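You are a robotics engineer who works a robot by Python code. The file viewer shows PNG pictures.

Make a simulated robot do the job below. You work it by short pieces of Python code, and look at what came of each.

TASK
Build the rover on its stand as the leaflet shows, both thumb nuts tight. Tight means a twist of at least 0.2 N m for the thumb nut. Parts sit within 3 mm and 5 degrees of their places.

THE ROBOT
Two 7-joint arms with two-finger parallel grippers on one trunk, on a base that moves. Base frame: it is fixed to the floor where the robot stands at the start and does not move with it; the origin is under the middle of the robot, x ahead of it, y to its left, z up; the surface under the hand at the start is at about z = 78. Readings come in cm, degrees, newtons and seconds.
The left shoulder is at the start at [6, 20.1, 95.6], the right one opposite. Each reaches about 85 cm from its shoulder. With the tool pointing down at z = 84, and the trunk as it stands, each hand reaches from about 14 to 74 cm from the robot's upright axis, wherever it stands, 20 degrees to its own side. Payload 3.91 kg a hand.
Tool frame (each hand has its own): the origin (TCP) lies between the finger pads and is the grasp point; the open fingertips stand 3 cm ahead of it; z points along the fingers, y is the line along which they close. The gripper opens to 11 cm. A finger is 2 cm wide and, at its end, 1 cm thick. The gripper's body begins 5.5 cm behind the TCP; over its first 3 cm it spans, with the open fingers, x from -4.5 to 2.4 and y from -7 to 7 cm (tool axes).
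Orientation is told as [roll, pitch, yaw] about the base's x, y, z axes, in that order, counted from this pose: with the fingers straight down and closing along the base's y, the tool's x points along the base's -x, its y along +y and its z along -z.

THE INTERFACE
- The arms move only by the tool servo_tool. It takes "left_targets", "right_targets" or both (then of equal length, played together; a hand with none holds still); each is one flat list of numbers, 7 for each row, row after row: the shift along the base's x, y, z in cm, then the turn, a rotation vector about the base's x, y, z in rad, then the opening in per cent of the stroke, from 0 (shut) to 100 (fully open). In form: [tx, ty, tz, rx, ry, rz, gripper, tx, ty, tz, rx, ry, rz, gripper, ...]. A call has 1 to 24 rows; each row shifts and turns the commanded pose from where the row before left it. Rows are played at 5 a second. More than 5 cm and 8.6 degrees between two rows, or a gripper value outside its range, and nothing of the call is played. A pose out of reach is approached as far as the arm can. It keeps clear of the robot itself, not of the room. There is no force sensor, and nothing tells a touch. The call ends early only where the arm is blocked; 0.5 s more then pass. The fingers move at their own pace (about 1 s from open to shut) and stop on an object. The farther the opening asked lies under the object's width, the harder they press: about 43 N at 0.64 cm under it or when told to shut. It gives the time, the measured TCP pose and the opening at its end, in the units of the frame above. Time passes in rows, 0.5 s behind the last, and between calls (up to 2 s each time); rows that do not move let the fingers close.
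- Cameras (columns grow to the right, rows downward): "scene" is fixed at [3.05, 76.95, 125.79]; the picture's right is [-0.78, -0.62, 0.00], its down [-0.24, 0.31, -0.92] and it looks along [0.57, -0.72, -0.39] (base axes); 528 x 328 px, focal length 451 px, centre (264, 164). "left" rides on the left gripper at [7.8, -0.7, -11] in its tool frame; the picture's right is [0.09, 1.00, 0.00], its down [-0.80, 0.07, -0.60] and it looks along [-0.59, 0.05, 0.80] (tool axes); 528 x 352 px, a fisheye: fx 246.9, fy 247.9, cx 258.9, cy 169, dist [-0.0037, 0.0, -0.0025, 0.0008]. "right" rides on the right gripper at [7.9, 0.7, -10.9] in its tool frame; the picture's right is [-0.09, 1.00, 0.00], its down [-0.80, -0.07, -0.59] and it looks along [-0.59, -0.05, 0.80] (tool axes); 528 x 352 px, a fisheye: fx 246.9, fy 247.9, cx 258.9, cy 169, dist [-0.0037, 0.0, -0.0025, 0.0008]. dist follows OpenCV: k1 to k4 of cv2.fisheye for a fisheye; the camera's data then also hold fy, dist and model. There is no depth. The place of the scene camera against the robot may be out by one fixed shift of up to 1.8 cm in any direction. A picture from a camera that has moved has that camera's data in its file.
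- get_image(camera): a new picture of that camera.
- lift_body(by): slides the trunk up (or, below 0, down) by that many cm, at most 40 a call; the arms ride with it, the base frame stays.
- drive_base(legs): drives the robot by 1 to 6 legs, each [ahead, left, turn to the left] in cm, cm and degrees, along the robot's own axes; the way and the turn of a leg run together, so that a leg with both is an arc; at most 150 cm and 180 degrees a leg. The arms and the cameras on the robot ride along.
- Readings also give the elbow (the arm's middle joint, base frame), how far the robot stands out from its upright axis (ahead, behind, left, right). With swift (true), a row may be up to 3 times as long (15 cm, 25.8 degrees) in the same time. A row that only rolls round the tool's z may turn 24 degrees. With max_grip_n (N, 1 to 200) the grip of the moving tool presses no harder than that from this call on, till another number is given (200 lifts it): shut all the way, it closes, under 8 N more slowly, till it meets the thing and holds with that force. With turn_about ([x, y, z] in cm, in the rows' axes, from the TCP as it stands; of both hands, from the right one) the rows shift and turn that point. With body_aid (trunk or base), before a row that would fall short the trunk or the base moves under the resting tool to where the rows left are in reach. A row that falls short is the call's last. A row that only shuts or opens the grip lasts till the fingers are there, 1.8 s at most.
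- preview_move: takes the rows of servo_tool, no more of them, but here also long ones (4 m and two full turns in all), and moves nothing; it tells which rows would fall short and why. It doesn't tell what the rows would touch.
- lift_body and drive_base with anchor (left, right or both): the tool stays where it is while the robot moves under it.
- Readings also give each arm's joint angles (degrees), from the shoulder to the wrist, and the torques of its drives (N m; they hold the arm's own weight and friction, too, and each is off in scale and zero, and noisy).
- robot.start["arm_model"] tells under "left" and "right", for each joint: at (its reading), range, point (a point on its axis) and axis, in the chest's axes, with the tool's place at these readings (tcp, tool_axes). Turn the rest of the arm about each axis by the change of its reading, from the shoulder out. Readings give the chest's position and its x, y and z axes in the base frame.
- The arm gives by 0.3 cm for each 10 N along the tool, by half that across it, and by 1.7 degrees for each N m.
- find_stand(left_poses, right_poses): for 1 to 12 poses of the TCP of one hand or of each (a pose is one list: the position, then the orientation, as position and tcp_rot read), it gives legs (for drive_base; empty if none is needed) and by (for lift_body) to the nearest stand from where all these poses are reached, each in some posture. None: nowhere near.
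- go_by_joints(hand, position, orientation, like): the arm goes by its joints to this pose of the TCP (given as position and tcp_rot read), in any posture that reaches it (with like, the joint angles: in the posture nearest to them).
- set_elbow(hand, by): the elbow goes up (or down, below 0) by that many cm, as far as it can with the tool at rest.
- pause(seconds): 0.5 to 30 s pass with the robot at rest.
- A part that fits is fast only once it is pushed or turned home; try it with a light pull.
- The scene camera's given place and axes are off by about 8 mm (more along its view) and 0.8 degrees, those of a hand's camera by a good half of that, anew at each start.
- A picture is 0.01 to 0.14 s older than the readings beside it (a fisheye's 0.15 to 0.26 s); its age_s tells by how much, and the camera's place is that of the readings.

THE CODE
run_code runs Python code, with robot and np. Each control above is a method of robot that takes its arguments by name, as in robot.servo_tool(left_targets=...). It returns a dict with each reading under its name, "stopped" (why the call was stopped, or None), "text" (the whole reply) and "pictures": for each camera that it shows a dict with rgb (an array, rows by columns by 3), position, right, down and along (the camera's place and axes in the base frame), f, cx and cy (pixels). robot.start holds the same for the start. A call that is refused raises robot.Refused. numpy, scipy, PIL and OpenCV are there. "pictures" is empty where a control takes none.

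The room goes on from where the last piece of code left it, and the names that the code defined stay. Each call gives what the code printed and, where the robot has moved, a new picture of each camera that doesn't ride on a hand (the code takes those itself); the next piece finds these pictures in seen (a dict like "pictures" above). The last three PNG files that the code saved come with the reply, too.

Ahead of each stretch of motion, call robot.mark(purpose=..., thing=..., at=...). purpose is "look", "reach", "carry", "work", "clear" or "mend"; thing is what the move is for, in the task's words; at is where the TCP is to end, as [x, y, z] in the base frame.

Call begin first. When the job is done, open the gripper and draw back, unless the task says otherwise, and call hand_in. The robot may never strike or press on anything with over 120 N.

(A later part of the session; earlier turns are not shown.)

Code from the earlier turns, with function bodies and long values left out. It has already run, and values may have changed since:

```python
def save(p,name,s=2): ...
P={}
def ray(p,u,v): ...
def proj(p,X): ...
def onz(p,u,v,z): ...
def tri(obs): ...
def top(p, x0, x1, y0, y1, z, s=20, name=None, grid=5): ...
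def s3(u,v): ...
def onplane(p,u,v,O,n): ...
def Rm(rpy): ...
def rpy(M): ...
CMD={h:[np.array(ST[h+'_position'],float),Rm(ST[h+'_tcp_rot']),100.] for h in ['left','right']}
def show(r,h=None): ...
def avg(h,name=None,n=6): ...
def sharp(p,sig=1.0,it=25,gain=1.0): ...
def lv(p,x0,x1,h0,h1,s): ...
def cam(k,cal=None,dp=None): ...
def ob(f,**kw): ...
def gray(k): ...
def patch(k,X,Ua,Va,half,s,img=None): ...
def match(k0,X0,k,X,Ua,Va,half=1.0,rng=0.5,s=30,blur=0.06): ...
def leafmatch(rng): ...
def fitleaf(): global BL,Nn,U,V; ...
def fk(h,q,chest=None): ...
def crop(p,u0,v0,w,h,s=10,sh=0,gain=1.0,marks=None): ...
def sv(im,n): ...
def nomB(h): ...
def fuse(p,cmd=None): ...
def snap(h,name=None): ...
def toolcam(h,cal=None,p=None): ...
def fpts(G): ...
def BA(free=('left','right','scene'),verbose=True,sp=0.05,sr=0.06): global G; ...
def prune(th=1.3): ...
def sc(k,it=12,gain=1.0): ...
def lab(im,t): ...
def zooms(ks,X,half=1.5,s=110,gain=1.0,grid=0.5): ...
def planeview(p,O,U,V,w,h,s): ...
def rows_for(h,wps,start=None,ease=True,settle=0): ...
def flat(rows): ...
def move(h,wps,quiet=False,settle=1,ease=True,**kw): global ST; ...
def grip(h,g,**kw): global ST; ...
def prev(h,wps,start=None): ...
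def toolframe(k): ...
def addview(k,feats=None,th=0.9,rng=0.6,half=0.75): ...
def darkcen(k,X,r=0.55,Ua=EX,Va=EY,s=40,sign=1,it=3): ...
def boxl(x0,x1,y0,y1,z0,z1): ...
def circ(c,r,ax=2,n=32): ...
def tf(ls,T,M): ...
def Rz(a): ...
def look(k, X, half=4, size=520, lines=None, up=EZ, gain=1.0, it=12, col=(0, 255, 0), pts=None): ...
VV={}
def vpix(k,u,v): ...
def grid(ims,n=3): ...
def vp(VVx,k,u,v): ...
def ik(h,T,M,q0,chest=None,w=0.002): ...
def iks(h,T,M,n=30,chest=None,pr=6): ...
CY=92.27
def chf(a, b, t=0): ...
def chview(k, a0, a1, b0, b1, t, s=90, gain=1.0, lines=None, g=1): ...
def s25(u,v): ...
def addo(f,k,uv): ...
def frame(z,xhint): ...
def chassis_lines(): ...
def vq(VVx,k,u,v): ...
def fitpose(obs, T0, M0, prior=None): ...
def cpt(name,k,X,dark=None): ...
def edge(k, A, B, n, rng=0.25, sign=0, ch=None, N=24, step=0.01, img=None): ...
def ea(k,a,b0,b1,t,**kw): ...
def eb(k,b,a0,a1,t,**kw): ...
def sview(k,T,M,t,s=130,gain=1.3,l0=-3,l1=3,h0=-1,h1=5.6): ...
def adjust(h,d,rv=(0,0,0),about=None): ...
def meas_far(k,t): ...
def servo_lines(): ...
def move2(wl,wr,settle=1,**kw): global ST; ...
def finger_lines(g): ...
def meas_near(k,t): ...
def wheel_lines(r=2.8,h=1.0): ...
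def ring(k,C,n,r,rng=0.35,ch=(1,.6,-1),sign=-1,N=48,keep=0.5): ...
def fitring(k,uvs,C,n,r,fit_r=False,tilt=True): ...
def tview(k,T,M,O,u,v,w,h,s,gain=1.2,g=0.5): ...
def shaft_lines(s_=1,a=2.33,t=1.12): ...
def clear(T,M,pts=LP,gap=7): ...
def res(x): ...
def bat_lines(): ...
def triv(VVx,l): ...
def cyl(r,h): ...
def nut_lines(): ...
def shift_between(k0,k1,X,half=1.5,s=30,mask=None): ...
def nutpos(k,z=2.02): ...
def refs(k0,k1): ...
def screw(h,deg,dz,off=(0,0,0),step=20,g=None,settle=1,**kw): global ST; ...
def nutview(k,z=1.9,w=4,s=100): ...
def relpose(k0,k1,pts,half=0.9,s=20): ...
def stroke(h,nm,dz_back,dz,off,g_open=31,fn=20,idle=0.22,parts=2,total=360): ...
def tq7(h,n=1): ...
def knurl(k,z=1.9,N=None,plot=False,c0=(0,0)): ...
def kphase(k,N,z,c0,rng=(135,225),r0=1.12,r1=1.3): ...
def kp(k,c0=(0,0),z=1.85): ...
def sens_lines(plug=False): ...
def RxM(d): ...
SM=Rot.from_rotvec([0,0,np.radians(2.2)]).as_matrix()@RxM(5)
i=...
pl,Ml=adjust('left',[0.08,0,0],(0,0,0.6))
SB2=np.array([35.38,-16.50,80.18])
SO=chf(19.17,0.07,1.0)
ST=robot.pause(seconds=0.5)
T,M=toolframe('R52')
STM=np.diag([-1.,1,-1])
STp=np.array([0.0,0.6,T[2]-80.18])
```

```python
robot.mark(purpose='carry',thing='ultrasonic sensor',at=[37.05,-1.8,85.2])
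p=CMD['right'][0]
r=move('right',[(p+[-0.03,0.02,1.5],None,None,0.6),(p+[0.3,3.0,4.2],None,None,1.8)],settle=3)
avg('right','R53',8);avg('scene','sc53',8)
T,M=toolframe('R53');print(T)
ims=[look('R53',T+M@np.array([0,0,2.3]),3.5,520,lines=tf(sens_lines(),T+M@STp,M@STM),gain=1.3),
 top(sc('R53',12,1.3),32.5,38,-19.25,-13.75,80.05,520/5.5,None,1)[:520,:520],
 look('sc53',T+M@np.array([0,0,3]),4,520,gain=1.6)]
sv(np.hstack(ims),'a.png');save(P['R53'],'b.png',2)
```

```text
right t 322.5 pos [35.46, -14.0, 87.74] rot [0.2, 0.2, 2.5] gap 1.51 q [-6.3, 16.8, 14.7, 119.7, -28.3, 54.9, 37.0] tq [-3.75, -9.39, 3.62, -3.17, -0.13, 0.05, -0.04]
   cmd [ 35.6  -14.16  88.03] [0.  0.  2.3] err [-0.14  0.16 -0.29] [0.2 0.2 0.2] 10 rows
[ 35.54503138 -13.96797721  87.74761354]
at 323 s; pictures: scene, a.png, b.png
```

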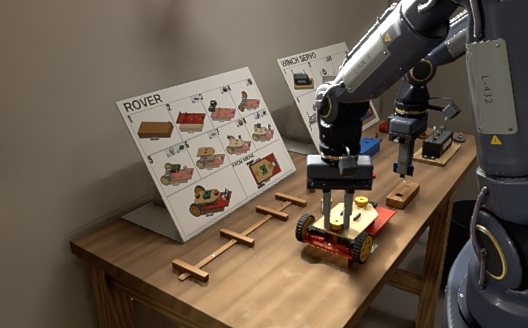

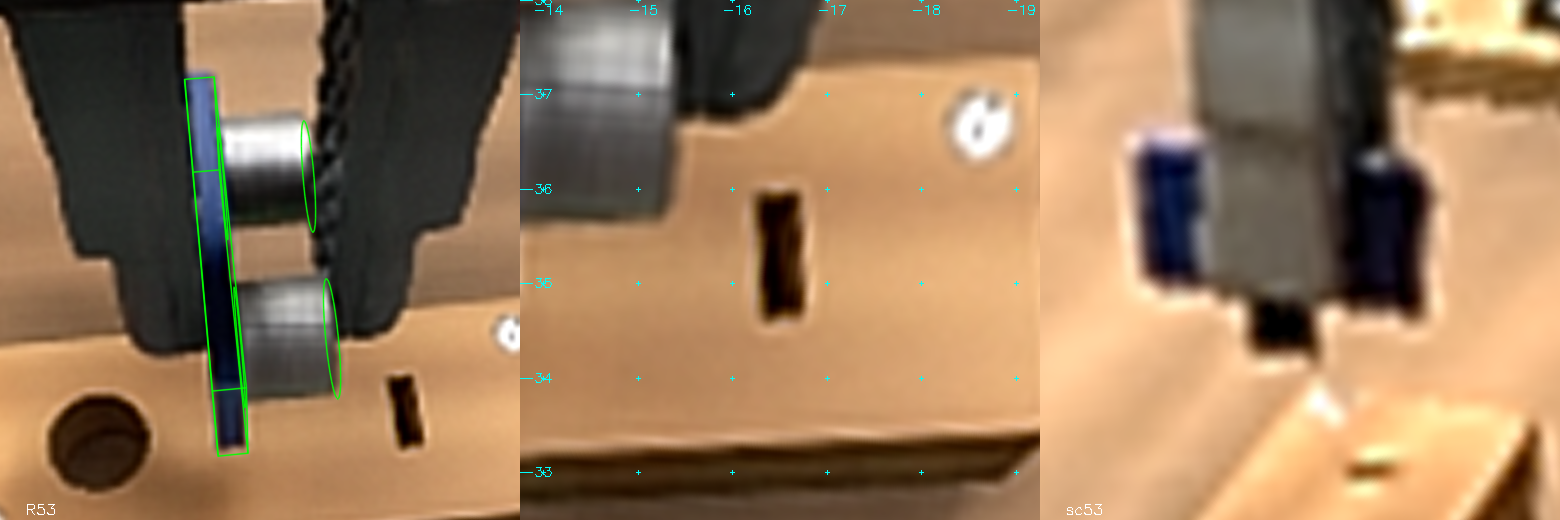

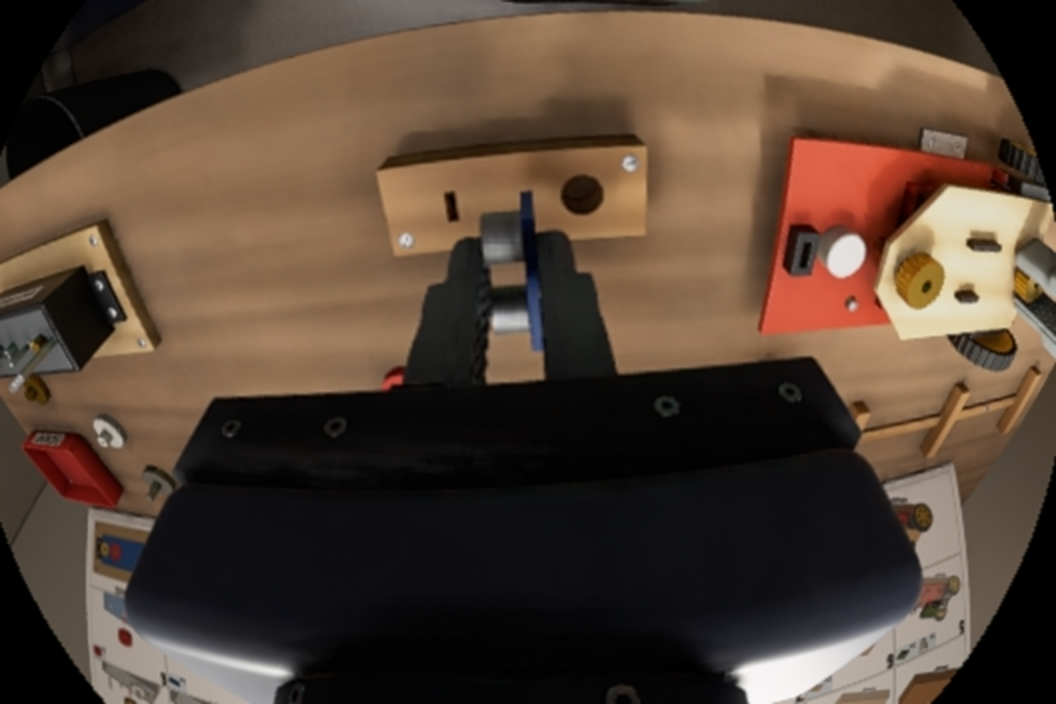

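```python
PLUG=np.array([-0.04,0.6,3.42])   # board's bottom centre in the tool
Msn=Rm([-0.2,-0.2,CY-90-0.1]);Tt=SO-Rm([0,0,CY-90])@PLUG;print(Tt)
r=move('right',[(Tt+[0.08,-0.1,3.2],Msn,None,2.5)],settle=3)
avg('right','R54',8)
T,M=toolframe('R54');print(T,rpy(M),'board bottom',T+M@PLUG)
sock=lambda t=1.0: [np.array([chf(19.17+a,0.07+b,t) for a,b in [(-w,-l),(w,-l),(w,l),(-w,l),(-w,-l)]]) for w,l in [(.6,1.1),(.22,.62)]]
ims=[chview(k,16,22,-2.5,2.5,1.0,100,1.4) for k in ['R54','R53','R46','R44']]
sv(np.vstack([np.hstack(ims[:2]),np.hstack(ims[2:])]),'a.png');save(P['R54'],'b.png',2)
```

```text
[37.0354105  -1.81404314 85.12      ]
right t 325.0 pos [37.11, -1.81, 88.03] rot [-0.3, -0.1, 2.3] gap 1.51 q [-21.2, 31.4, 18.2, 107.9, -30.1, 58.9, 55.1] tq [-5.25, -12.18, 4.41, -3.7, -0.09, 0.13, -0.04]
   cmd [37.12 -1.91 88.32] [-0.2 -0.2  2.2] err [-0.01  0.1  -0.29] [-0.1  0.1  0.1] 11 rows
[37.11662306 -1.69470983 88.00871247] [-0.34222292 -0.09453565  2.42474945] board bottom [37.13771114 -1.11373543 84.58526041]
at 325 s; pictures: scene, a.png, b.png
```

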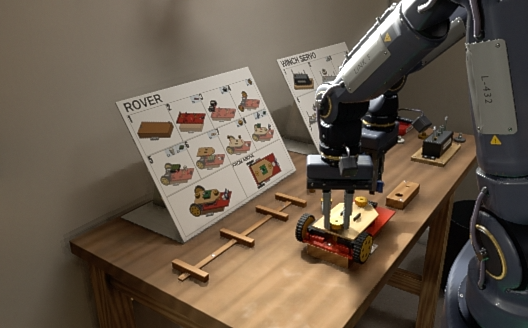

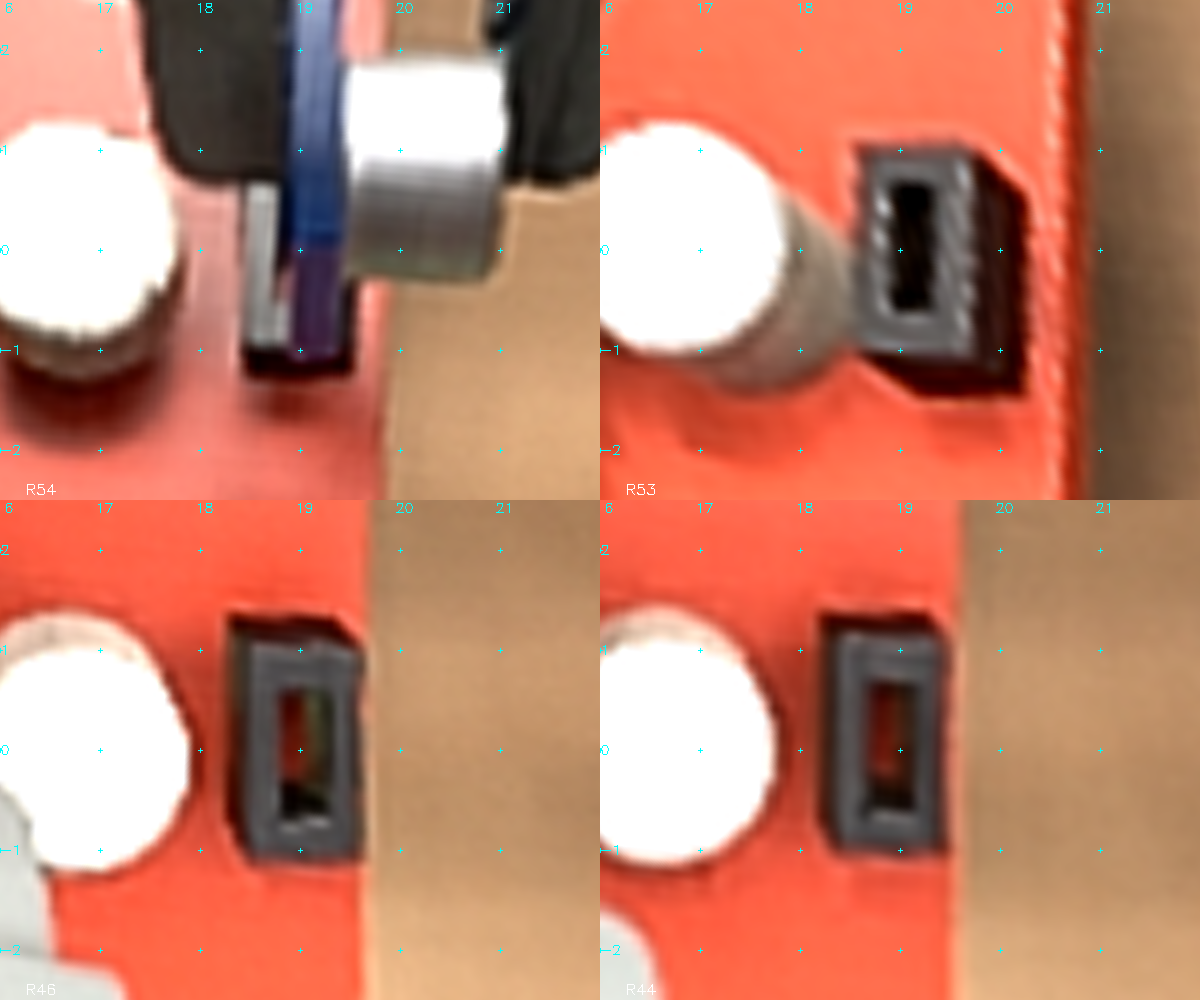

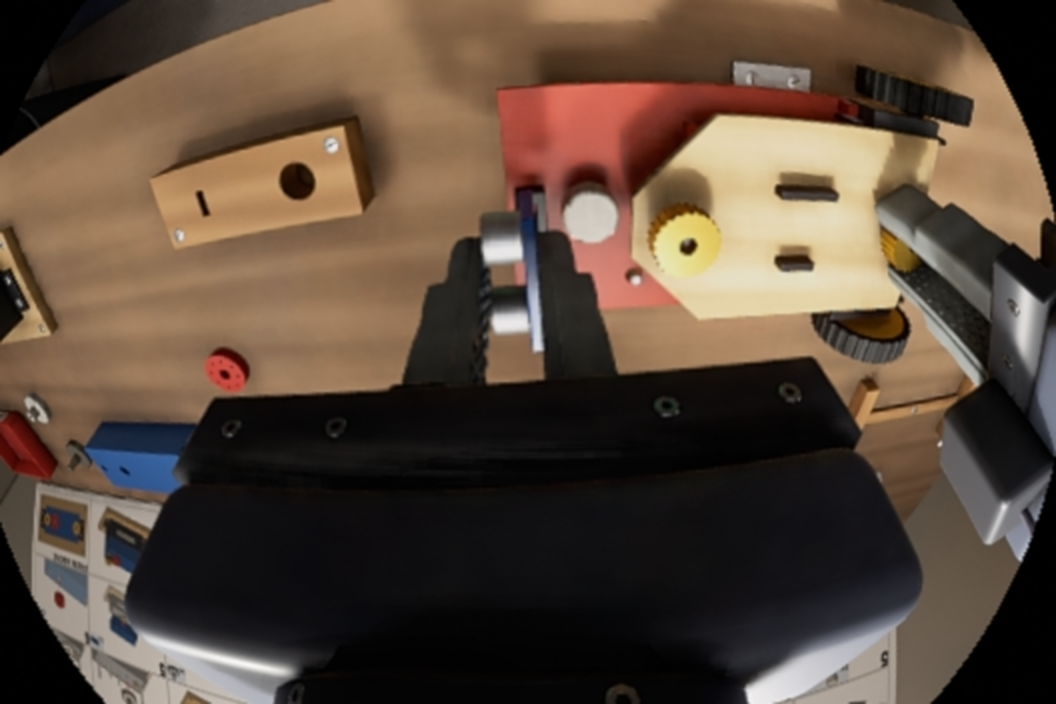

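```python
SOr=chf(18.98,0.10,1.0);d=SOr-(T+M@PLUG);print(d)
p=CMD['right'][0]+[d[0],d[1],0];p[2]=88.32-(84.585-82.8)
r=move('right',[(p,Rm([0,-0.15,CY-90-0.2]),None,1.0)],settle=3)
avg('right','R55',8)
ptsS=[chf(16.8,-0.9,1.2),chf(13.85,0,4.0),chf(9.3,1.45,3),chf(9.8,-1.65,3),chf(12.2,-4.4,2.55),chf(12.2,4.4,2.55),chf(14.5,4.0,0.3),chf(20,-5.4,0),[33.9,-9,80.05]]
x,e=relpose('R54','R55',ptsS);T,M=toolframe('R55');print(np.round(x,3),e)
print('board bottom in R54 frame',T+x[:3]+M@PLUG,'socket',SOr)
sv(np.hstack([chview('R55',16.5,22,-3,2.5,1.0,120,1.5),look('R55',T+M@np.array([0,0,2.3]),3.5,660,lines=tf(sens_lines(),T+M@STp,M@STM),gain=1.3)]),'a.png')
```

```text
[-0.06364637  0.09184495 -2.88526041]
right t 326.5 pos [36.98, -1.68, 86.26] rot [-0.3, -0.1, 2.3] gap 1.51 q [-21.2, 33.2, 17.2, 109.1, -31.5, 56.0, 56.2] tq [-4.84, -13.21, 4.33, -3.4, -0.11, 0.09, -0.08]
   cmd [37.05 -1.82 86.54] [ 0.  -0.2  2.1] err [-0.07  0.14 -0.27] [-0.3  0.   0.2] 7 rows
[0.023 0.071 0.108 0.007 0.005 0.007] 0.4175173251841473
board bottom in R54 frame [37.09086003 -0.98647718 82.86642153] socket [37.07406477 -1.02189048 81.7       ]
at 327 s; pictures: scene, a.png
```

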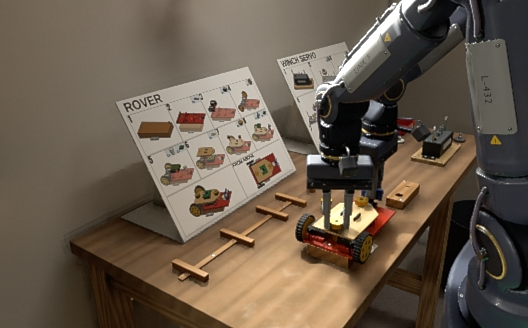

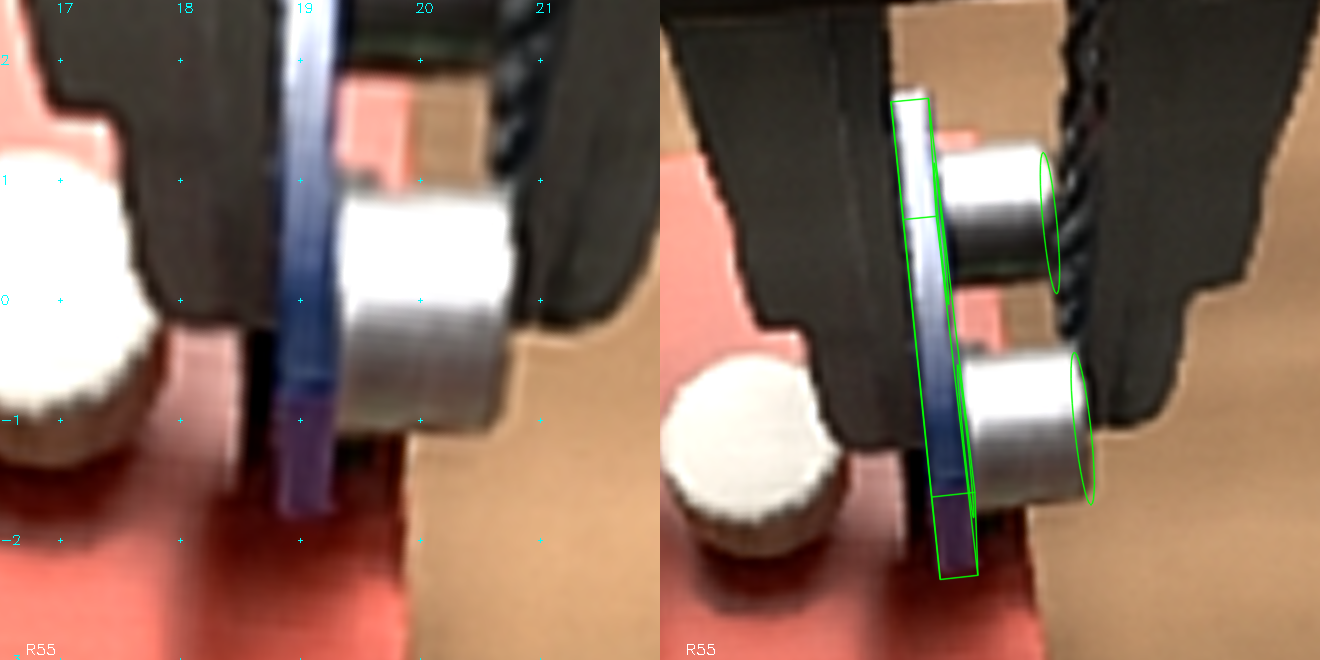

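```python
p=CMD['right'][0]+[-0.01,-0.03,-0.85]
r=move('right',[(p,None,None,0.35)],settle=3)
show(ST,'left')
avg('right','R56',8)
ptsS2=[chf(13.85,0,4.0),chf(9.3,1.45,3),chf(9.8,-1.65,3),chf(12.2,-4.4,2.55),chf(12.2,4.4,2.55),chf(20,-5.4,0),[33.9,-9,80.05]]
x,e=relpose('R54','R56',ptsS2);T,M=toolframe('R56');print(np.round(x,3),e)
print('board bottom in R54 frame',T+x[:3]+M@PLUG,'socket',SOr)
sv(np.hstack([chview('R56',16.5,22,-3,2.5,1.0,120,1.5),look('R56',T+M@np.array([0,0,2.3]),3.5,660,lines=tf(sens_lines(),T+M@STp,M@STM),gain=1.3)]),'a.png')
```

```text
right t 327.8 pos [37.07, -1.64, 85.52] rot [-0.3, -0.2, 2.4] gap 1.51 q [-21.3, 34.1, 16.7, 109.8, -32.2, 54.6, 56.8] tq [-5.83, -13.86, 4.55, -3.12, -0.01, -0.05, -0.04]
   cmd [37.04 -1.85 85.68] [ 0.  -0.2  2.1] err [ 0.03  0.21 -0.17] [-0.3 -0.1  0.3] 6 rows
left t 327.8 pos [36.6, 14.59, 86.69] rot [-0.1, 0.1, -56.7] gap 2.29 q [-40.3, 20.3, -27.7, 119.1, -13.6, 48.5, -33.4] tq [-3.14, -4.99, 0.63, -4.69, -0.44, -0.95, 0.17]
[-0.006 -0.018 -0.033 -0.007  0.001  0.03 ] 0.4001023951902669
board bottom in R54 frame [37.03344979 -1.01597811 82.01252339] socket [37.07406477 -1.02189048 81.7       ]
at 328 s; pictures: scene, a.png
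```

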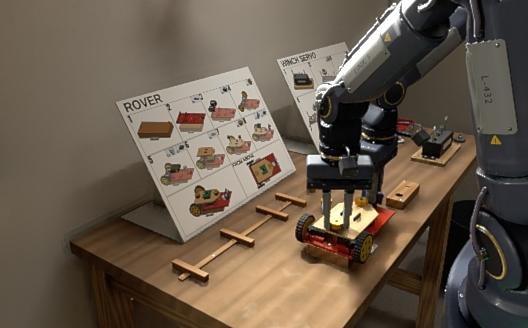

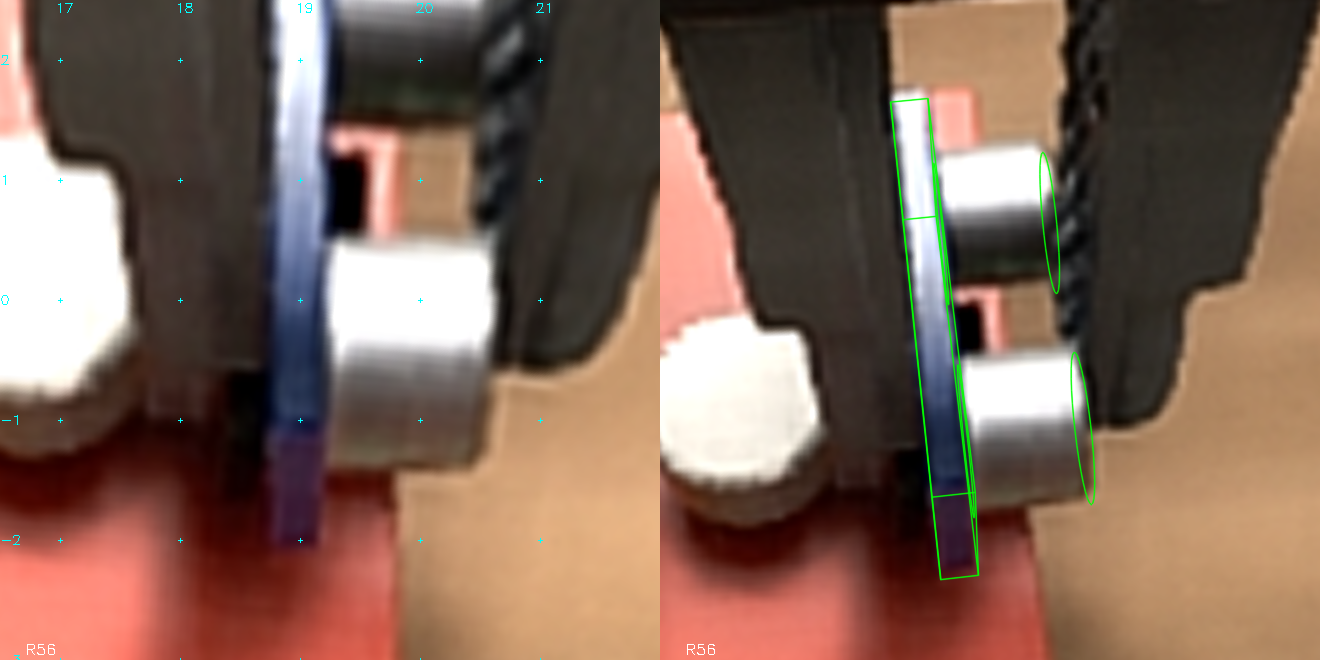

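```python
robot.mark(purpose='work',thing='ultrasonic sensor',at=[37.05,-1.7,85.15])
p=CMD['right'][0]+[0,0,-0.68]
r=move('right',[(p,None,None,0.2)],settle=3)
show(ST,'left')
avg('right','R57',8)
ptsS3=[chf(9.3,1.45,3),chf(9.8,-1.65,3),chf(12.2,4.4,2.55),chf(20,-5.4,0),[33.9,-9,80.05]]
for pp in (ptsS2,):
    x,e=relpose('R56','R57',pp);T,M=toolframe('R57');print(np.round(x,3),e)
    print('dz',(T+x[:3]-toolframe('R56')[0]))
sv(np.hstack([chview('R57',16.5,22,-3,2.5,1.0,120,1.5),look('R57',T+M@np.array([0,0,2.3]),3.5,660,lines=tf(sens_lines(),T+M@STp,M@STM),gain=1.3)]),'a.png')
```

```text
right t 329.3 pos [37.0, -1.71, 85.21] rot [-0.1, -0.1, 2.3] gap 1.51 q [-21.1, 34.3, 16.6, 109.7, -32.1, 54.3, 56.5] tq [-4.62, -6.96, 3.44, -1.27, 0.07, -0.45, -0.04]
   cmd [37.04 -1.85 85.  ] [ 0.  -0.2  2.1] err [-0.04  0.14  0.2 ] [-0.1  0.   0.2] 7 rows
left t 329.3 pos [36.6, 14.59, 86.69] rot [-0.1, 0.1, -56.7] gap 2.29 q [-40.2, 20.4, -27.7, 119.1, -13.5, 48.5, -33.5] tq [-2.97, -4.89, 0.89, -4.75, -0.27, -0.85, 0.13]
[-0.02   0.05   0.131  0.013 -0.    -0.   ] 0.07455766127644814
dz [ 0.02943101 -0.03699925 -0.09620058]
at 329 s; pictures: scene, a.png
```

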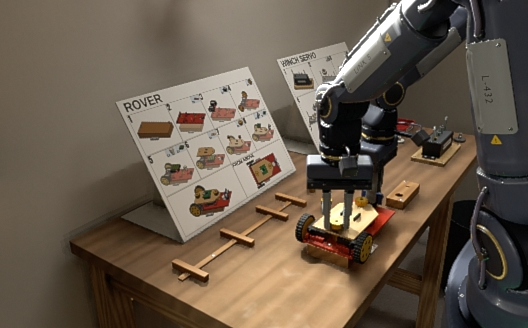

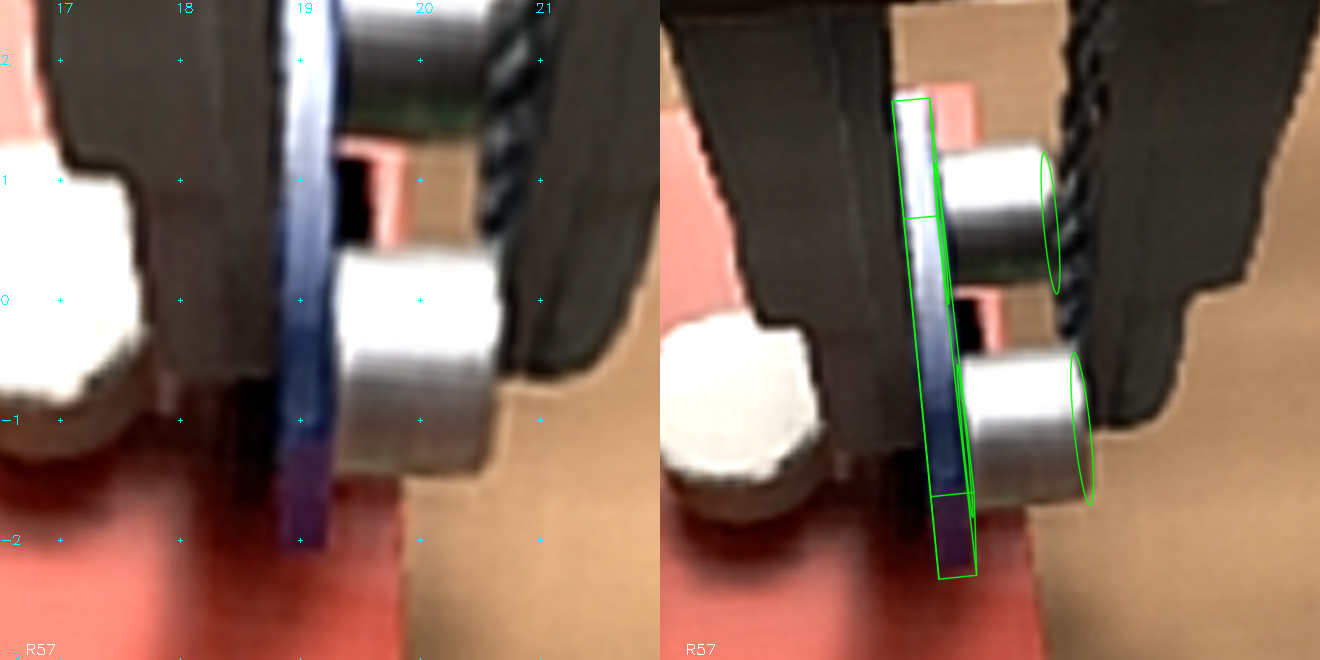

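```python
p=CMD['right'][0].copy();p[2]=85.9
r=move('right',[(p,None,None,0.3)],settle=3)
show(ST,'left')
avg('right','R58',8)
ptsC=[chf(13.85,0,4.0),chf(9.3,1.45,3),chf(9.8,-1.65,3),chf(12.2,-4.4,2.55),chf(12.2,4.4,2.55),chf(20,-5.4,0)]
ptsT=[[33.9,-9,80.05],[35.3,-16.5,80.05],[36.67,-18.62,80.05],[35.2,-11,80.05],[33.5,-19.5,80.05]]
for nm,pp in (('chassis',ptsC),('table',ptsT)):
  for k in ['R56','R58']:
    x,e=relpose('R57',k,pp);T,M=toolframe(k);print(nm,k,np.round(x,3),round(e,2),'d',np.round(T+x[:3]-toolframe('R57')[0],2))
sv(np.hstack([look(k,toolframe(k)[0]+toolframe(k)[1]@np.array([0,0,2.3]),4.5,660,gain=1.3) for k in ['R57','R58']]),'a.png')
```

```text
right t 330.6 pos [36.96, -1.64, 85.59] rot [-0.5, 0.0, 2.3] gap 1.51 q [-21.4, 34.0, 16.6, 109.6, -31.9, 55.0, 56.6] tq [-6.5, -15.04, 6.15, -4.47, -0.02, -0.37, -0.07]
   cmd [37.04 -1.85 85.9 ] [ 0.  -0.2  2.1] err [-0.08  0.21 -0.31] [-0.5  0.1  0.2] 6 rows
left t 330.6 pos [36.6, 14.64, 86.72] rot [-0.3, -0.3, -56.7] gap 2.29 q [-40.1, 20.1, -27.6, 119.1, -13.3, 48.6, -33.8] tq [-3.16, -4.23, 1.28, -4.92, -0.22, -1.05, 0.18]
chassis R56 [ 0.024 -0.048 -0.139 -0.01   0.    -0.002] 0.07 d [-0.03  0.04  0.09]
chassis R58 [-0.008 -0.085 -0.151 -0.    -0.001 -0.024] 0.14 d [-0.02 -0.03  0.11]
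table R56 [ 0.004 -0.013 -0.069  0.     0.001  0.002] 0.1 d [-0.05  0.07  0.16]
table R58 [-0.038 -0.003 -0.041  0.     0.007 -0.   ] 0.08 d [-0.05  0.06  0.22]
at 331 s; pictures: scene, a.png
```

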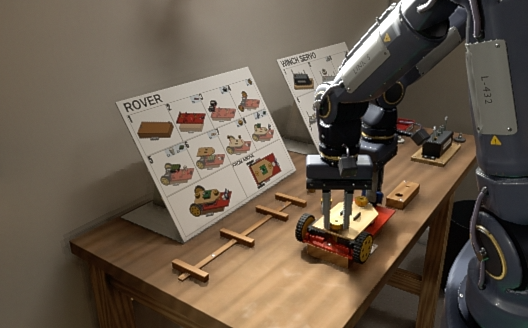

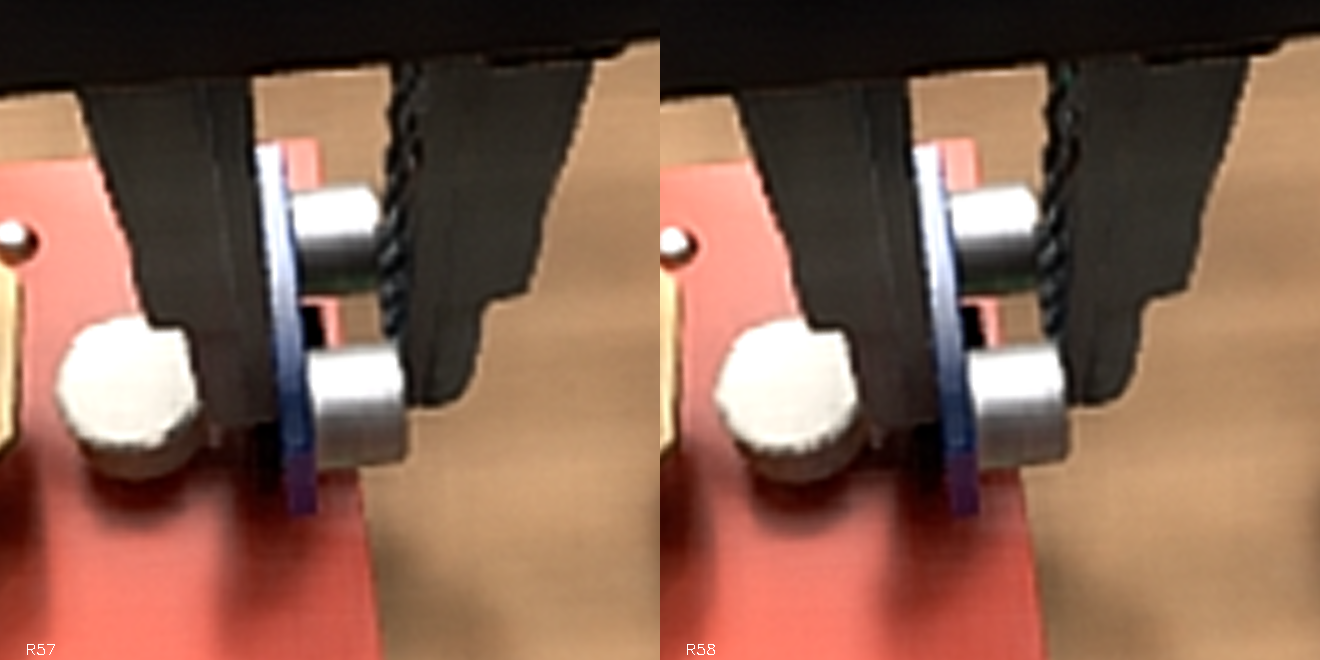

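```python
p=CMD['right'][0].copy();p[2]=86.12
r=move('right',[(p,None,None,0.2)],settle=3)
show(ST,'left')
avg('right','R59',8)
for nm,pp in (('chassis',ptsC),('table',ptsT)):
  for k in ['R59']:
    x,e=relpose('R57',k,pp);T,M=toolframe(k);print(nm,k,np.round(x,3),round(e,2),'d',np.round(T+x[:3]-toolframe('R57')[0],2))
sv(np.hstack([look(k,toolframe(k)[0]+toolframe(k)[1]@np.array([0,0,2.3]),4.5,660,gain=1.3) for k in ['R57','R59']]),'a.png')
```

```text
right t 331.7 pos [37.1, -1.67, 86.0] rot [-0.1, -0.4, 2.4] gap 1.51 q [-21.3, 33.4, 16.8, 109.6, -31.7, 54.9, 56.4] tq [-5.33, -12.13, 4.77, -3.34, 0.0, -0.18, -0.07]
   cmd [37.04 -1.85 86.12] [ 0.  -0.2  2.1] err [ 0.06  0.18 -0.12] [-0.1 -0.3  0.3] 5 rows
left t 331.7 pos [36.6, 14.65, 86.69] rot [-0.2, 0.0, -56.5] gap 2.29 q [-40.2, 20.3, -27.7, 119.1, -13.6, 48.6, -33.5] tq [-3.37, -4.82, 1.45, -4.9, -0.16, -1.02, 0.12]
chassis R59 [-0.    -0.082 -0.078 -0.028 -0.001  0.002] 0.31 d [-0.01  0.01  0.66]
table R59 [-0.043  0.019 -0.094  0.007  0.001 -0.001] 0.1 d [-0.05  0.11  0.65]
at 332 s; pictures: scene, a.png
```

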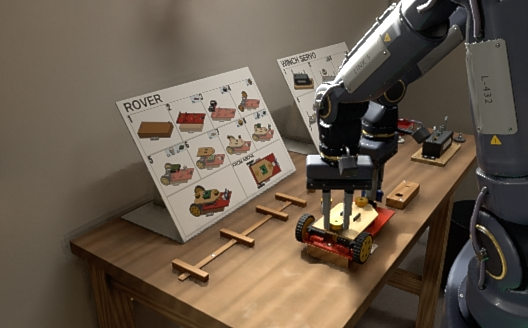

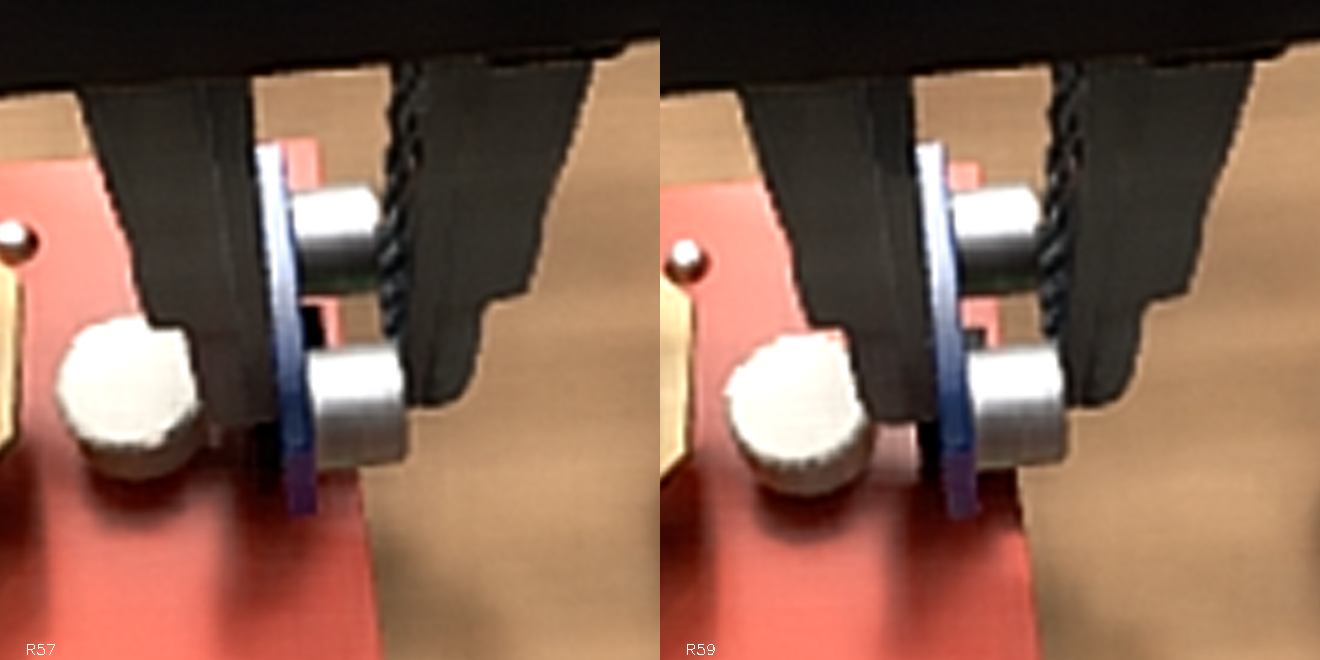

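```python
robot.mark(purpose='mend',thing='ultrasonic sensor',at=[37.05,-1.7,85.15])
def relrep(k,k0='R57'):
    for nm,pp in (('chassis',ptsC),('table',ptsT)):
        x,e=relpose(k0,k,pp);T,M=toolframe(k);print(nm,k,np.round(x,3),round(e,2),'d',np.round(T+x[:3]-toolframe(k0)[0],2))
p=CMD['right'][0].copy();p[2]=85.35
r=move('right',[(p,None,None,0.3)],settle=3);avg('right','R60',8);relrep('R60')
p[2]=84.72
r=move('right',[(p,None,None,0.2)],settle=3);show(ST,'left');avg('right','R61',8);relrep('R61')
sv(np.hstack([look(k,toolframe(k)[0]+toolframe(k)[1]@np.array([0,0,2.3]),4.5,520,gain=1.3) for k in ['R57','R60','R61']]),'a.png')
```

```text
right t 333.0 pos [37.06, -1.68, 85.29] rot [0.0, 0.0, 2.3] gap 1.51 q [-21.1, 34.1, 16.5, 109.9, -31.9, 54.1, 56.3] tq [-3.84, -9.67, 3.35, -2.53, -0.11, -0.05, -0.1]
   cmd [37.04 -1.85 85.35] [ 0.  -0.2  2.1] err [ 0.02  0.17 -0.06] [-0.   0.1  0.2] 6 rows
chassis R60 [-0.028 -0.05  -0.019 -0.008  0.009 -0.014] 0.06 d [-0.01 -0.01  0.  ]
table R60 [-0.04   0.001 -0.043  0.005  0.011  0.001] 0.09 d [-0.02  0.04 -0.02]
right t 334.5 pos [37.07, -1.69, 85.28] rot [0.1, 0.1, 2.3] gap 1.51 q [-21.0, 34.3, 16.5, 109.7, -31.8, 54.1, 56.2] tq [-3.09, -4.0, 1.82, -0.85, -0.23, -0.88, -0.03]
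   cmd [37.04 -1.85 84.72] [ 0.  -0.2  2.1] err [0.03 0.16 0.56] [0.1 0.3 0.2] 7 rows
left t 334.5 pos [36.6, 14.64, 86.72] rot [-0.2, 0.2, -56.7] gap 2.29 q [-40.2, 20.5, -27.7, 118.9, -13.6, 48.6, -33.5] tq [-3.71, -4.77, 1.5, -4.17, 0.03, -0.74, 0.17]
chassis R61 [-0.029 -0.043 -0.02  -0.004  0.015 -0.003] 0.07 d [-0.   -0.01 -0.01]
table R61 [-0.036  0.003 -0.047  0.006  0.015  0.002] 0.08 d [-0.01  0.03 -0.04]
at 335 s; pictures: scene, a.png
```

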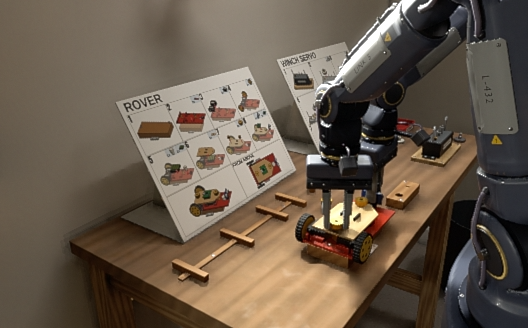

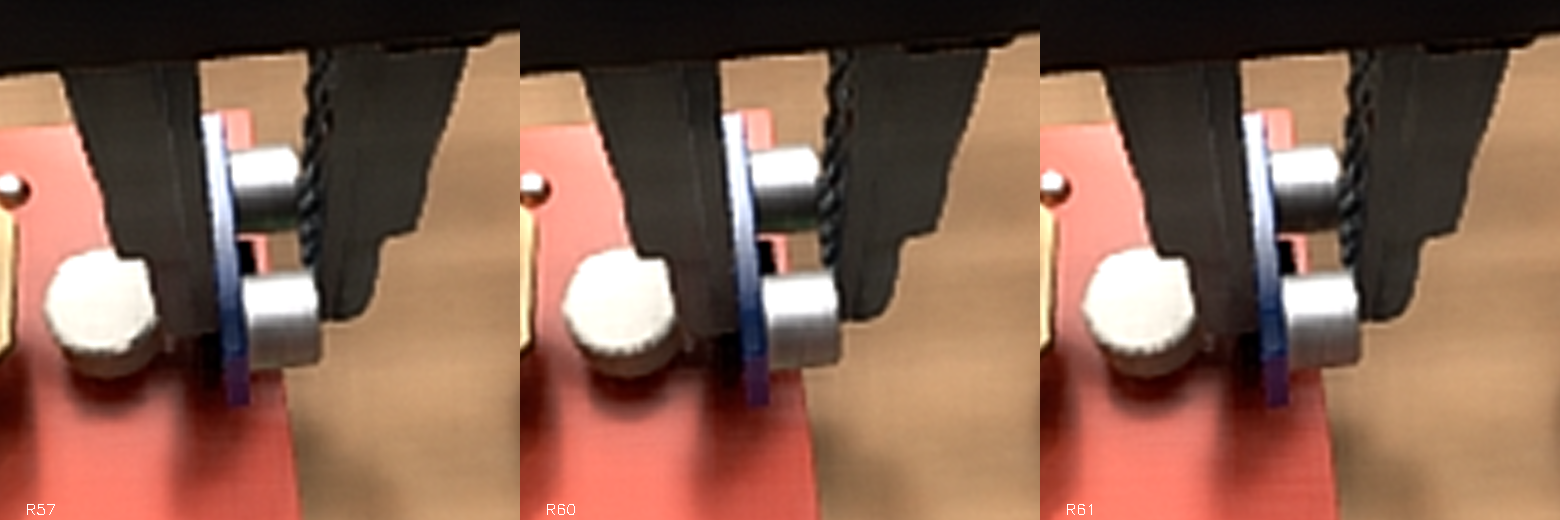

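```python
p[2]=85.8
r=move('right',[(p,None,None,0.3)],settle=3);avg('right','R62',8);relrep('R62')
```

```text
right t 336.0 pos [37.13, -1.68, 85.4] rot [-0.1, 0.0, 2.2] gap 1.51 q [-21.3, 34.0, 16.4, 109.8, -31.8, 54.4, 56.4] tq [-5.71, -14.5, 5.25, -4.22, -0.18, -0.1, -0.1]
   cmd [37.04 -1.85 85.8 ] [ 0.  -0.2  2.1] err [ 0.09  0.17 -0.4 ] [-0.1  0.1  0.1] 7 rows
chassis R62 [-0.045 -0.045 -0.093 -0.014  0.013  0.014] 0.06 d [-0.01 -0.    0.01]
table R62 [-0.084  0.007 -0.074  0.     0.03  -0.   ] 0.1 d [-0.05  0.05  0.03]
at 336 s; pictures: scene
```

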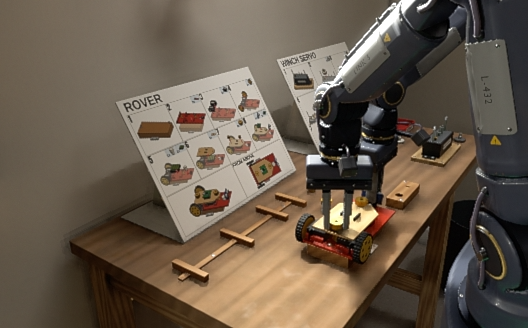

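```python
X0=[54.5,-13.5,78.8]
cands=[]
for k in P:
    try:
        c=cam(k);uv=proj(c,np.array(X0));D=np.linalg.norm(c['position']-X0)
        if 20<uv[0]<508 and 10<uv[1]<190 and D<34 and (np.array(X0)-c['position'])@c['along']>0: cands.append((round(D,1),k,np.round(uv),np.round(c['position'],0)))
    except Exception as e: pass
for c in sorted(cands,key=lambda t:t[0]): print(c)
ks=['R43','R41','R27','R7','right0','S']
ims=[look(k,X0,4,520,gain=1.4) for k in ks]
VVb=dict(VV)
sv(np.vstack([np.hstack(ims[:3]),np.hstack(ims[3:])]),'a.png')
```

```text
(np.float64(20.1), 'R43', array([451.,  99.]), array([ 53., -28.,  93.]))
(np.float64(20.3), 'R42', array([451., 100.]), array([ 53., -28.,  93.]))
(np.float64(22.1), 'R41', array([430.,  87.]), array([ 53., -28.,  95.]))
(np.float64(22.8), 'R7', array([237., 190.]), array([ 40., -10.,  96.]))
(np.float64(25.8), 'R28', array([ 43., 121.]), array([ 35., -19.,  95.]))
(np.float64(26.2), 'R23', array([37., 73.]), array([ 47., -32.,  96.]))
(np.float64(27.4), 'R27', array([ 56., 109.]), array([ 34., -18.,  97.]))
(np.float64(29.9), 'R40', array([221., 173.]), array([ 58., -32., 102.]))
(np.float64(30.0), 'R3', array([104., 183.]), array([ 36., -10., 102.]))
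(np.float64(30.0), 'R4', array([104., 183.]), array([ 36., -10., 102.]))
(np.float64(30.0), 'R32', array([221., 174.]), array([ 58., -32., 102.]))
(np.float64(30.6), 'Rc1', array([26., 49.]), array([33., -2., 98.]))
(np.float64(31.4), 'Re0', array([28., 87.]), array([32., -2., 98.]))
(np.float64(33.2), 'Rd0', array([462., 152.]), array([41., 10., 98.]))
(np.float64(33.3), 'Rc0', array([463., 151.]), array([41., 10., 98.]))
(np.float64(33.3), 'Re1', array([ 52., 154.]), array([31., -0., 98.]))
(np.float64(33.4), 'Ra0', array([461., 150.]), array([41., 10., 98.]))
(np.float64(33.4), 'Rb0', array([462., 151.]), array([41., 10., 98.]))
(np.float64(33.7), 'a', array([313.,  85.]), array([46., 15., 95.]))
(np.float64(33.7), 'b', array([314.,  85.]), array([46., 15., 95.]))
at 336 s; pictures: a.png
```

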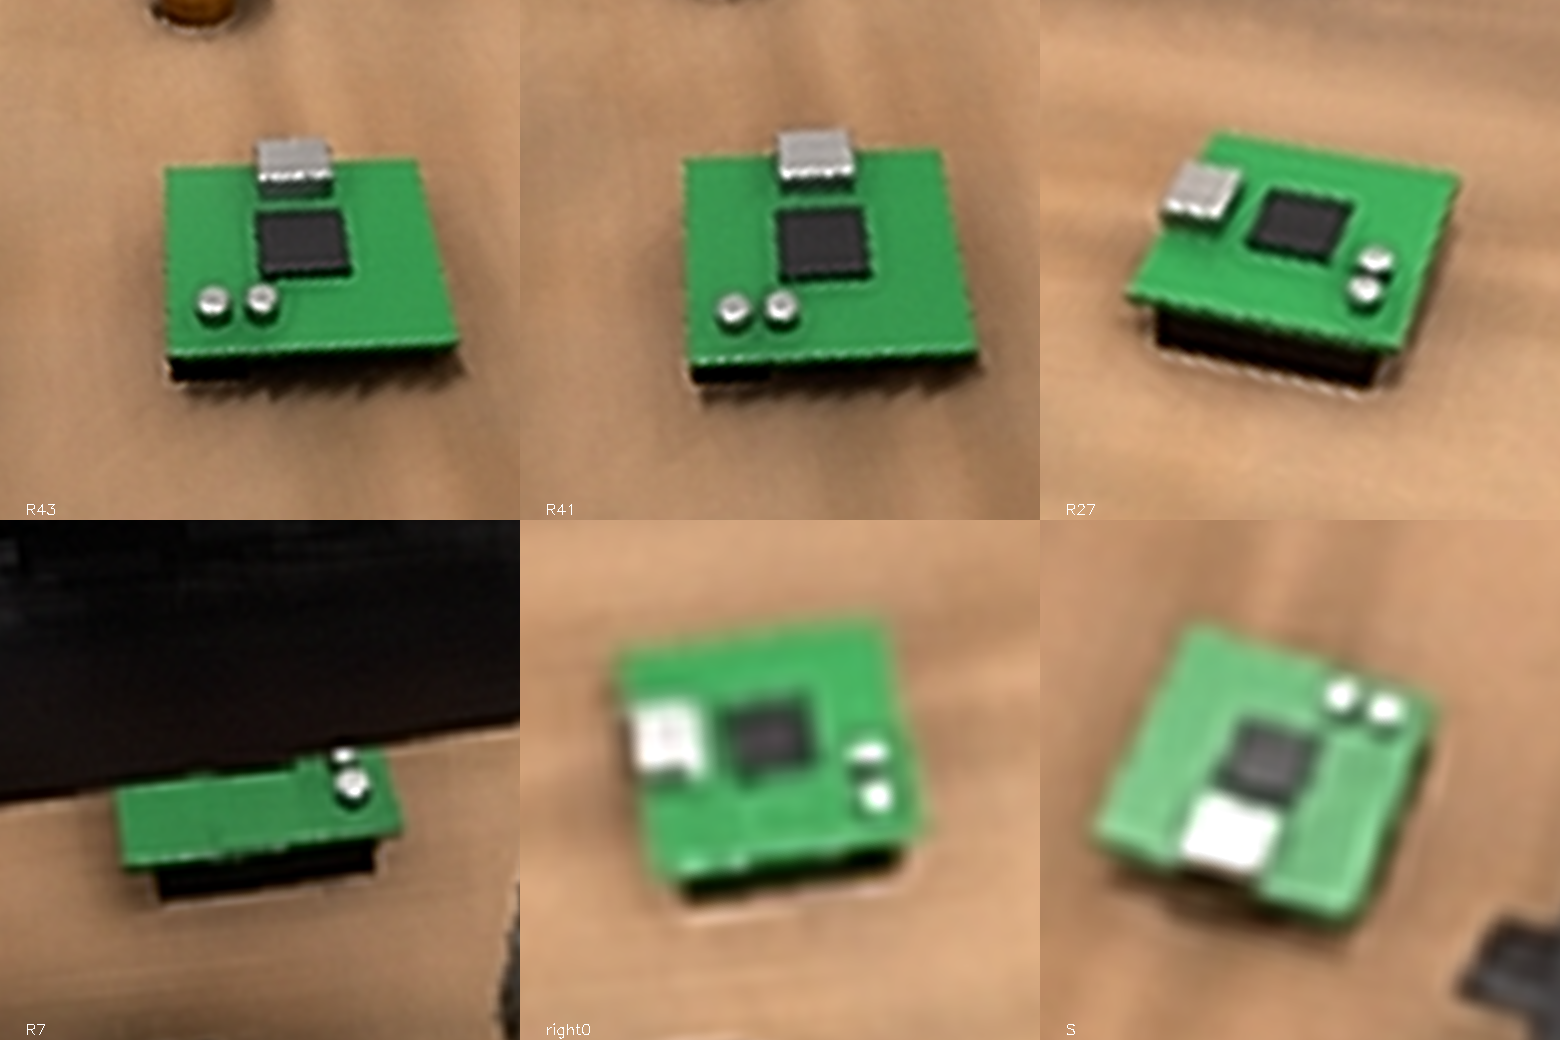

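```python
cs={'A':[('R43',165,167),('R41',163,159),('R27',87,292),('R7',126,343),('right0',140,362)],
'B':[('R43',416,159),('R41',420,149),('R27',174,131),('right0',93,134)],
'C':[('R43',458,337),('R41',457,346),('R27',422,175),('right0',364,95)],
'D':[('R43',167,347),('R41',169,357),('R27',358,342),('R7',404,305),('right0',412,313)],
's1':[('R27',332,385),('R7',376,350),('R43',172,380),('R41',173,381)]}
BC={}
for n_,l in cs.items():
    BC[n_],e=triv(VVb,l);print(n_,np.round(BC[n_],2),e)
cen=np.mean([BC[k] for k in 'ABCD'],0);print(cen)
for a,b in ['AB','DC','DA','CB']:
    d=BC[b]-BC[a];print(a,b,round(np.linalg.norm(d),2),round(np.degrees(np.arctan2(d[1],d[0])),1))
zt=BC['s1'][2]
print(onz(VVb['R27'][0],117,345,zt),onz(VVb['R7'][0],160,381,zt),onz(VVb['R43'][0],245,378,zt),onz(VVb['R41'][0],250,378,zt))
```

```text
A [ 53.12 -11.25  78.91] [[0.1, -0.5], [0.1, -0.1], [-0.7, -0.5], [-0.4, -1.1], [0.6, 0.5]]
B [ 57.34 -11.35  78.82] [[-0.0, 0.0], [0.1, -0.2], [-0.3, -0.3], [0.2, -0.0]]
C [ 57.11 -15.62  78.98] [[-0.4, -0.6], [-0.1, -0.7], [-0.9, -0.0], [0.5, -0.1]]
D [ 52.97 -15.4   79.  ] [[-0.4, -0.4], [0.0, -0.4], [-0.8, -0.2], [-0.6, -0.2], [0.7, -0.0]]
s1 [ 53.03 -15.    77.9 ] [[-0.3, -0.1], [0.0, -0.5], [0.1, 0.2], [0.1, 0.1]]
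[ 55.13424766 -13.40682982  78.92725946]
A B 4.23 -1.3
D C 4.14 -3.0
D A 4.15 88.0
C B 4.28 86.8
[ 53.04544321 -11.60553415  77.90496404] [ 53.2135533  -11.67226126  77.90496404] [ 54.11279262 -15.08872467  77.90496404] [ 54.19366467 -15.06631603  77.90496404]
at 336 s; pictures: none, as the robot has not moved
```

```python
robot.mark(purpose='clear',thing='ultrasonic sensor',at=[37.05,-1.85,89.5])
p[2]=85.55
move('right',[(p,None,None,0.3)],settle=0,ease=False,quiet=True)
r=robot.servo_tool(left_targets=[0,0,0,0,0,0,34.],right_targets=[0,0,0,0,0,0,25.]);ST=r;CMD['left'][2]=34;CMD['right'][2]=25;show(r)
pl=CMD['left'][0]
r=move2([(pl+[0,0.1,3.0],None,None,1.5),([36.7,19,92],[0,0,-35],None,3),([37,27,93],[0,0,0],40,3)],
        [([37.04,-1.85,88.6],None,None,1.5),([39,-3.2,90],[0,0,12],35,3),([47,-8.5,89.5],[0,0,50],50,3)],settle=0)
robot.mark(purpose='reach',thing='green board',at=[55.13,-13.41,81.25])
r=move('right',[([55.2,-13.45,84.3],[0,0,87.7],54,2.5)],settle=3)
avg('right','R63',8);avg('left','k0',8)
save(P['R63'],'b.png',2)
sv(np.hstack([top(sc('R63',12,1.3),51.5,58.5,-17,-10,78.93,100,None,1),look('k0',chf(17,0,2.5),5,700,gain=1.0)]),'a.png')
print(toolframe('R63')[0],rpy(toolframe('R63')[1]))
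```

```text
left t 337.2 pos [36.51, 14.6, 86.65] rot [-0.1, 0.1, -56.6] gap 3.72 q [-40.3, 20.4, -27.6, 119.1, -13.5, 48.5, -33.4] tq [-3.21, -5.2, 1.1, -3.84, -0.15, -0.19, 0.22]
right t 337.2 pos [36.93, -1.73, 85.16] rot [0.0, 0.0, 2.3] gap 2.78 q [-21.3, 34.1, 16.4, 109.9, -31.8, 54.1, 56.4] tq [-5.12, -13.87, 4.2, -2.98, -0.14, 0.01, -0.01]
left t 339.9 pos [37.16, 27.05, 92.94] rot [0.1, -0.3, -0.1] gap 4.41 q [-37.1, 7.0, -40.8, 112.2, -17.7, 62.1, 4.8] tq [-3.18, -2.13, 1.64, -4.86, -0.17, -0.21, 0.28]
right t 339.9 pos [47.1, -8.36, 89.26] rot [0.3, -0.2, 49.9] gap 5.48 q [-3.1, 36.2, 25.9, 93.0, -35.7, 67.7, -6.2] tq [-6.56, -15.92, 5.16, -3.42, -0.13, 0.01, -0.03]
    left err [ 0.16  0.05 -0.06] [ 0.1 -0.3 -0.1]
    right err [ 0.1   0.14 -0.24] [ 0.3  0.1 -0.1]
right t 342.2 pos [55.22, -13.2, 84.02] rot [0.3, 0.1, 87.6] gap 6.0 q [6.0, 49.0, 28.8, 78.3, -44.1, 69.8, -51.9] tq [-7.66, -20.25, 6.27, -2.89, -0.14, 0.03, -0.06]
   cmd [ 55.2  -13.45  84.3 ] [ 0.   0.  87.7] err [ 0.02  0.25 -0.28] [-0.1  0.3 -0.1] 11 rows
[ 55.27539225 -13.19307839  83.95466538] [ 0.29321417  0.12514938 87.69262899]
at 342 s; pictures: scene, b.png, a.png
```

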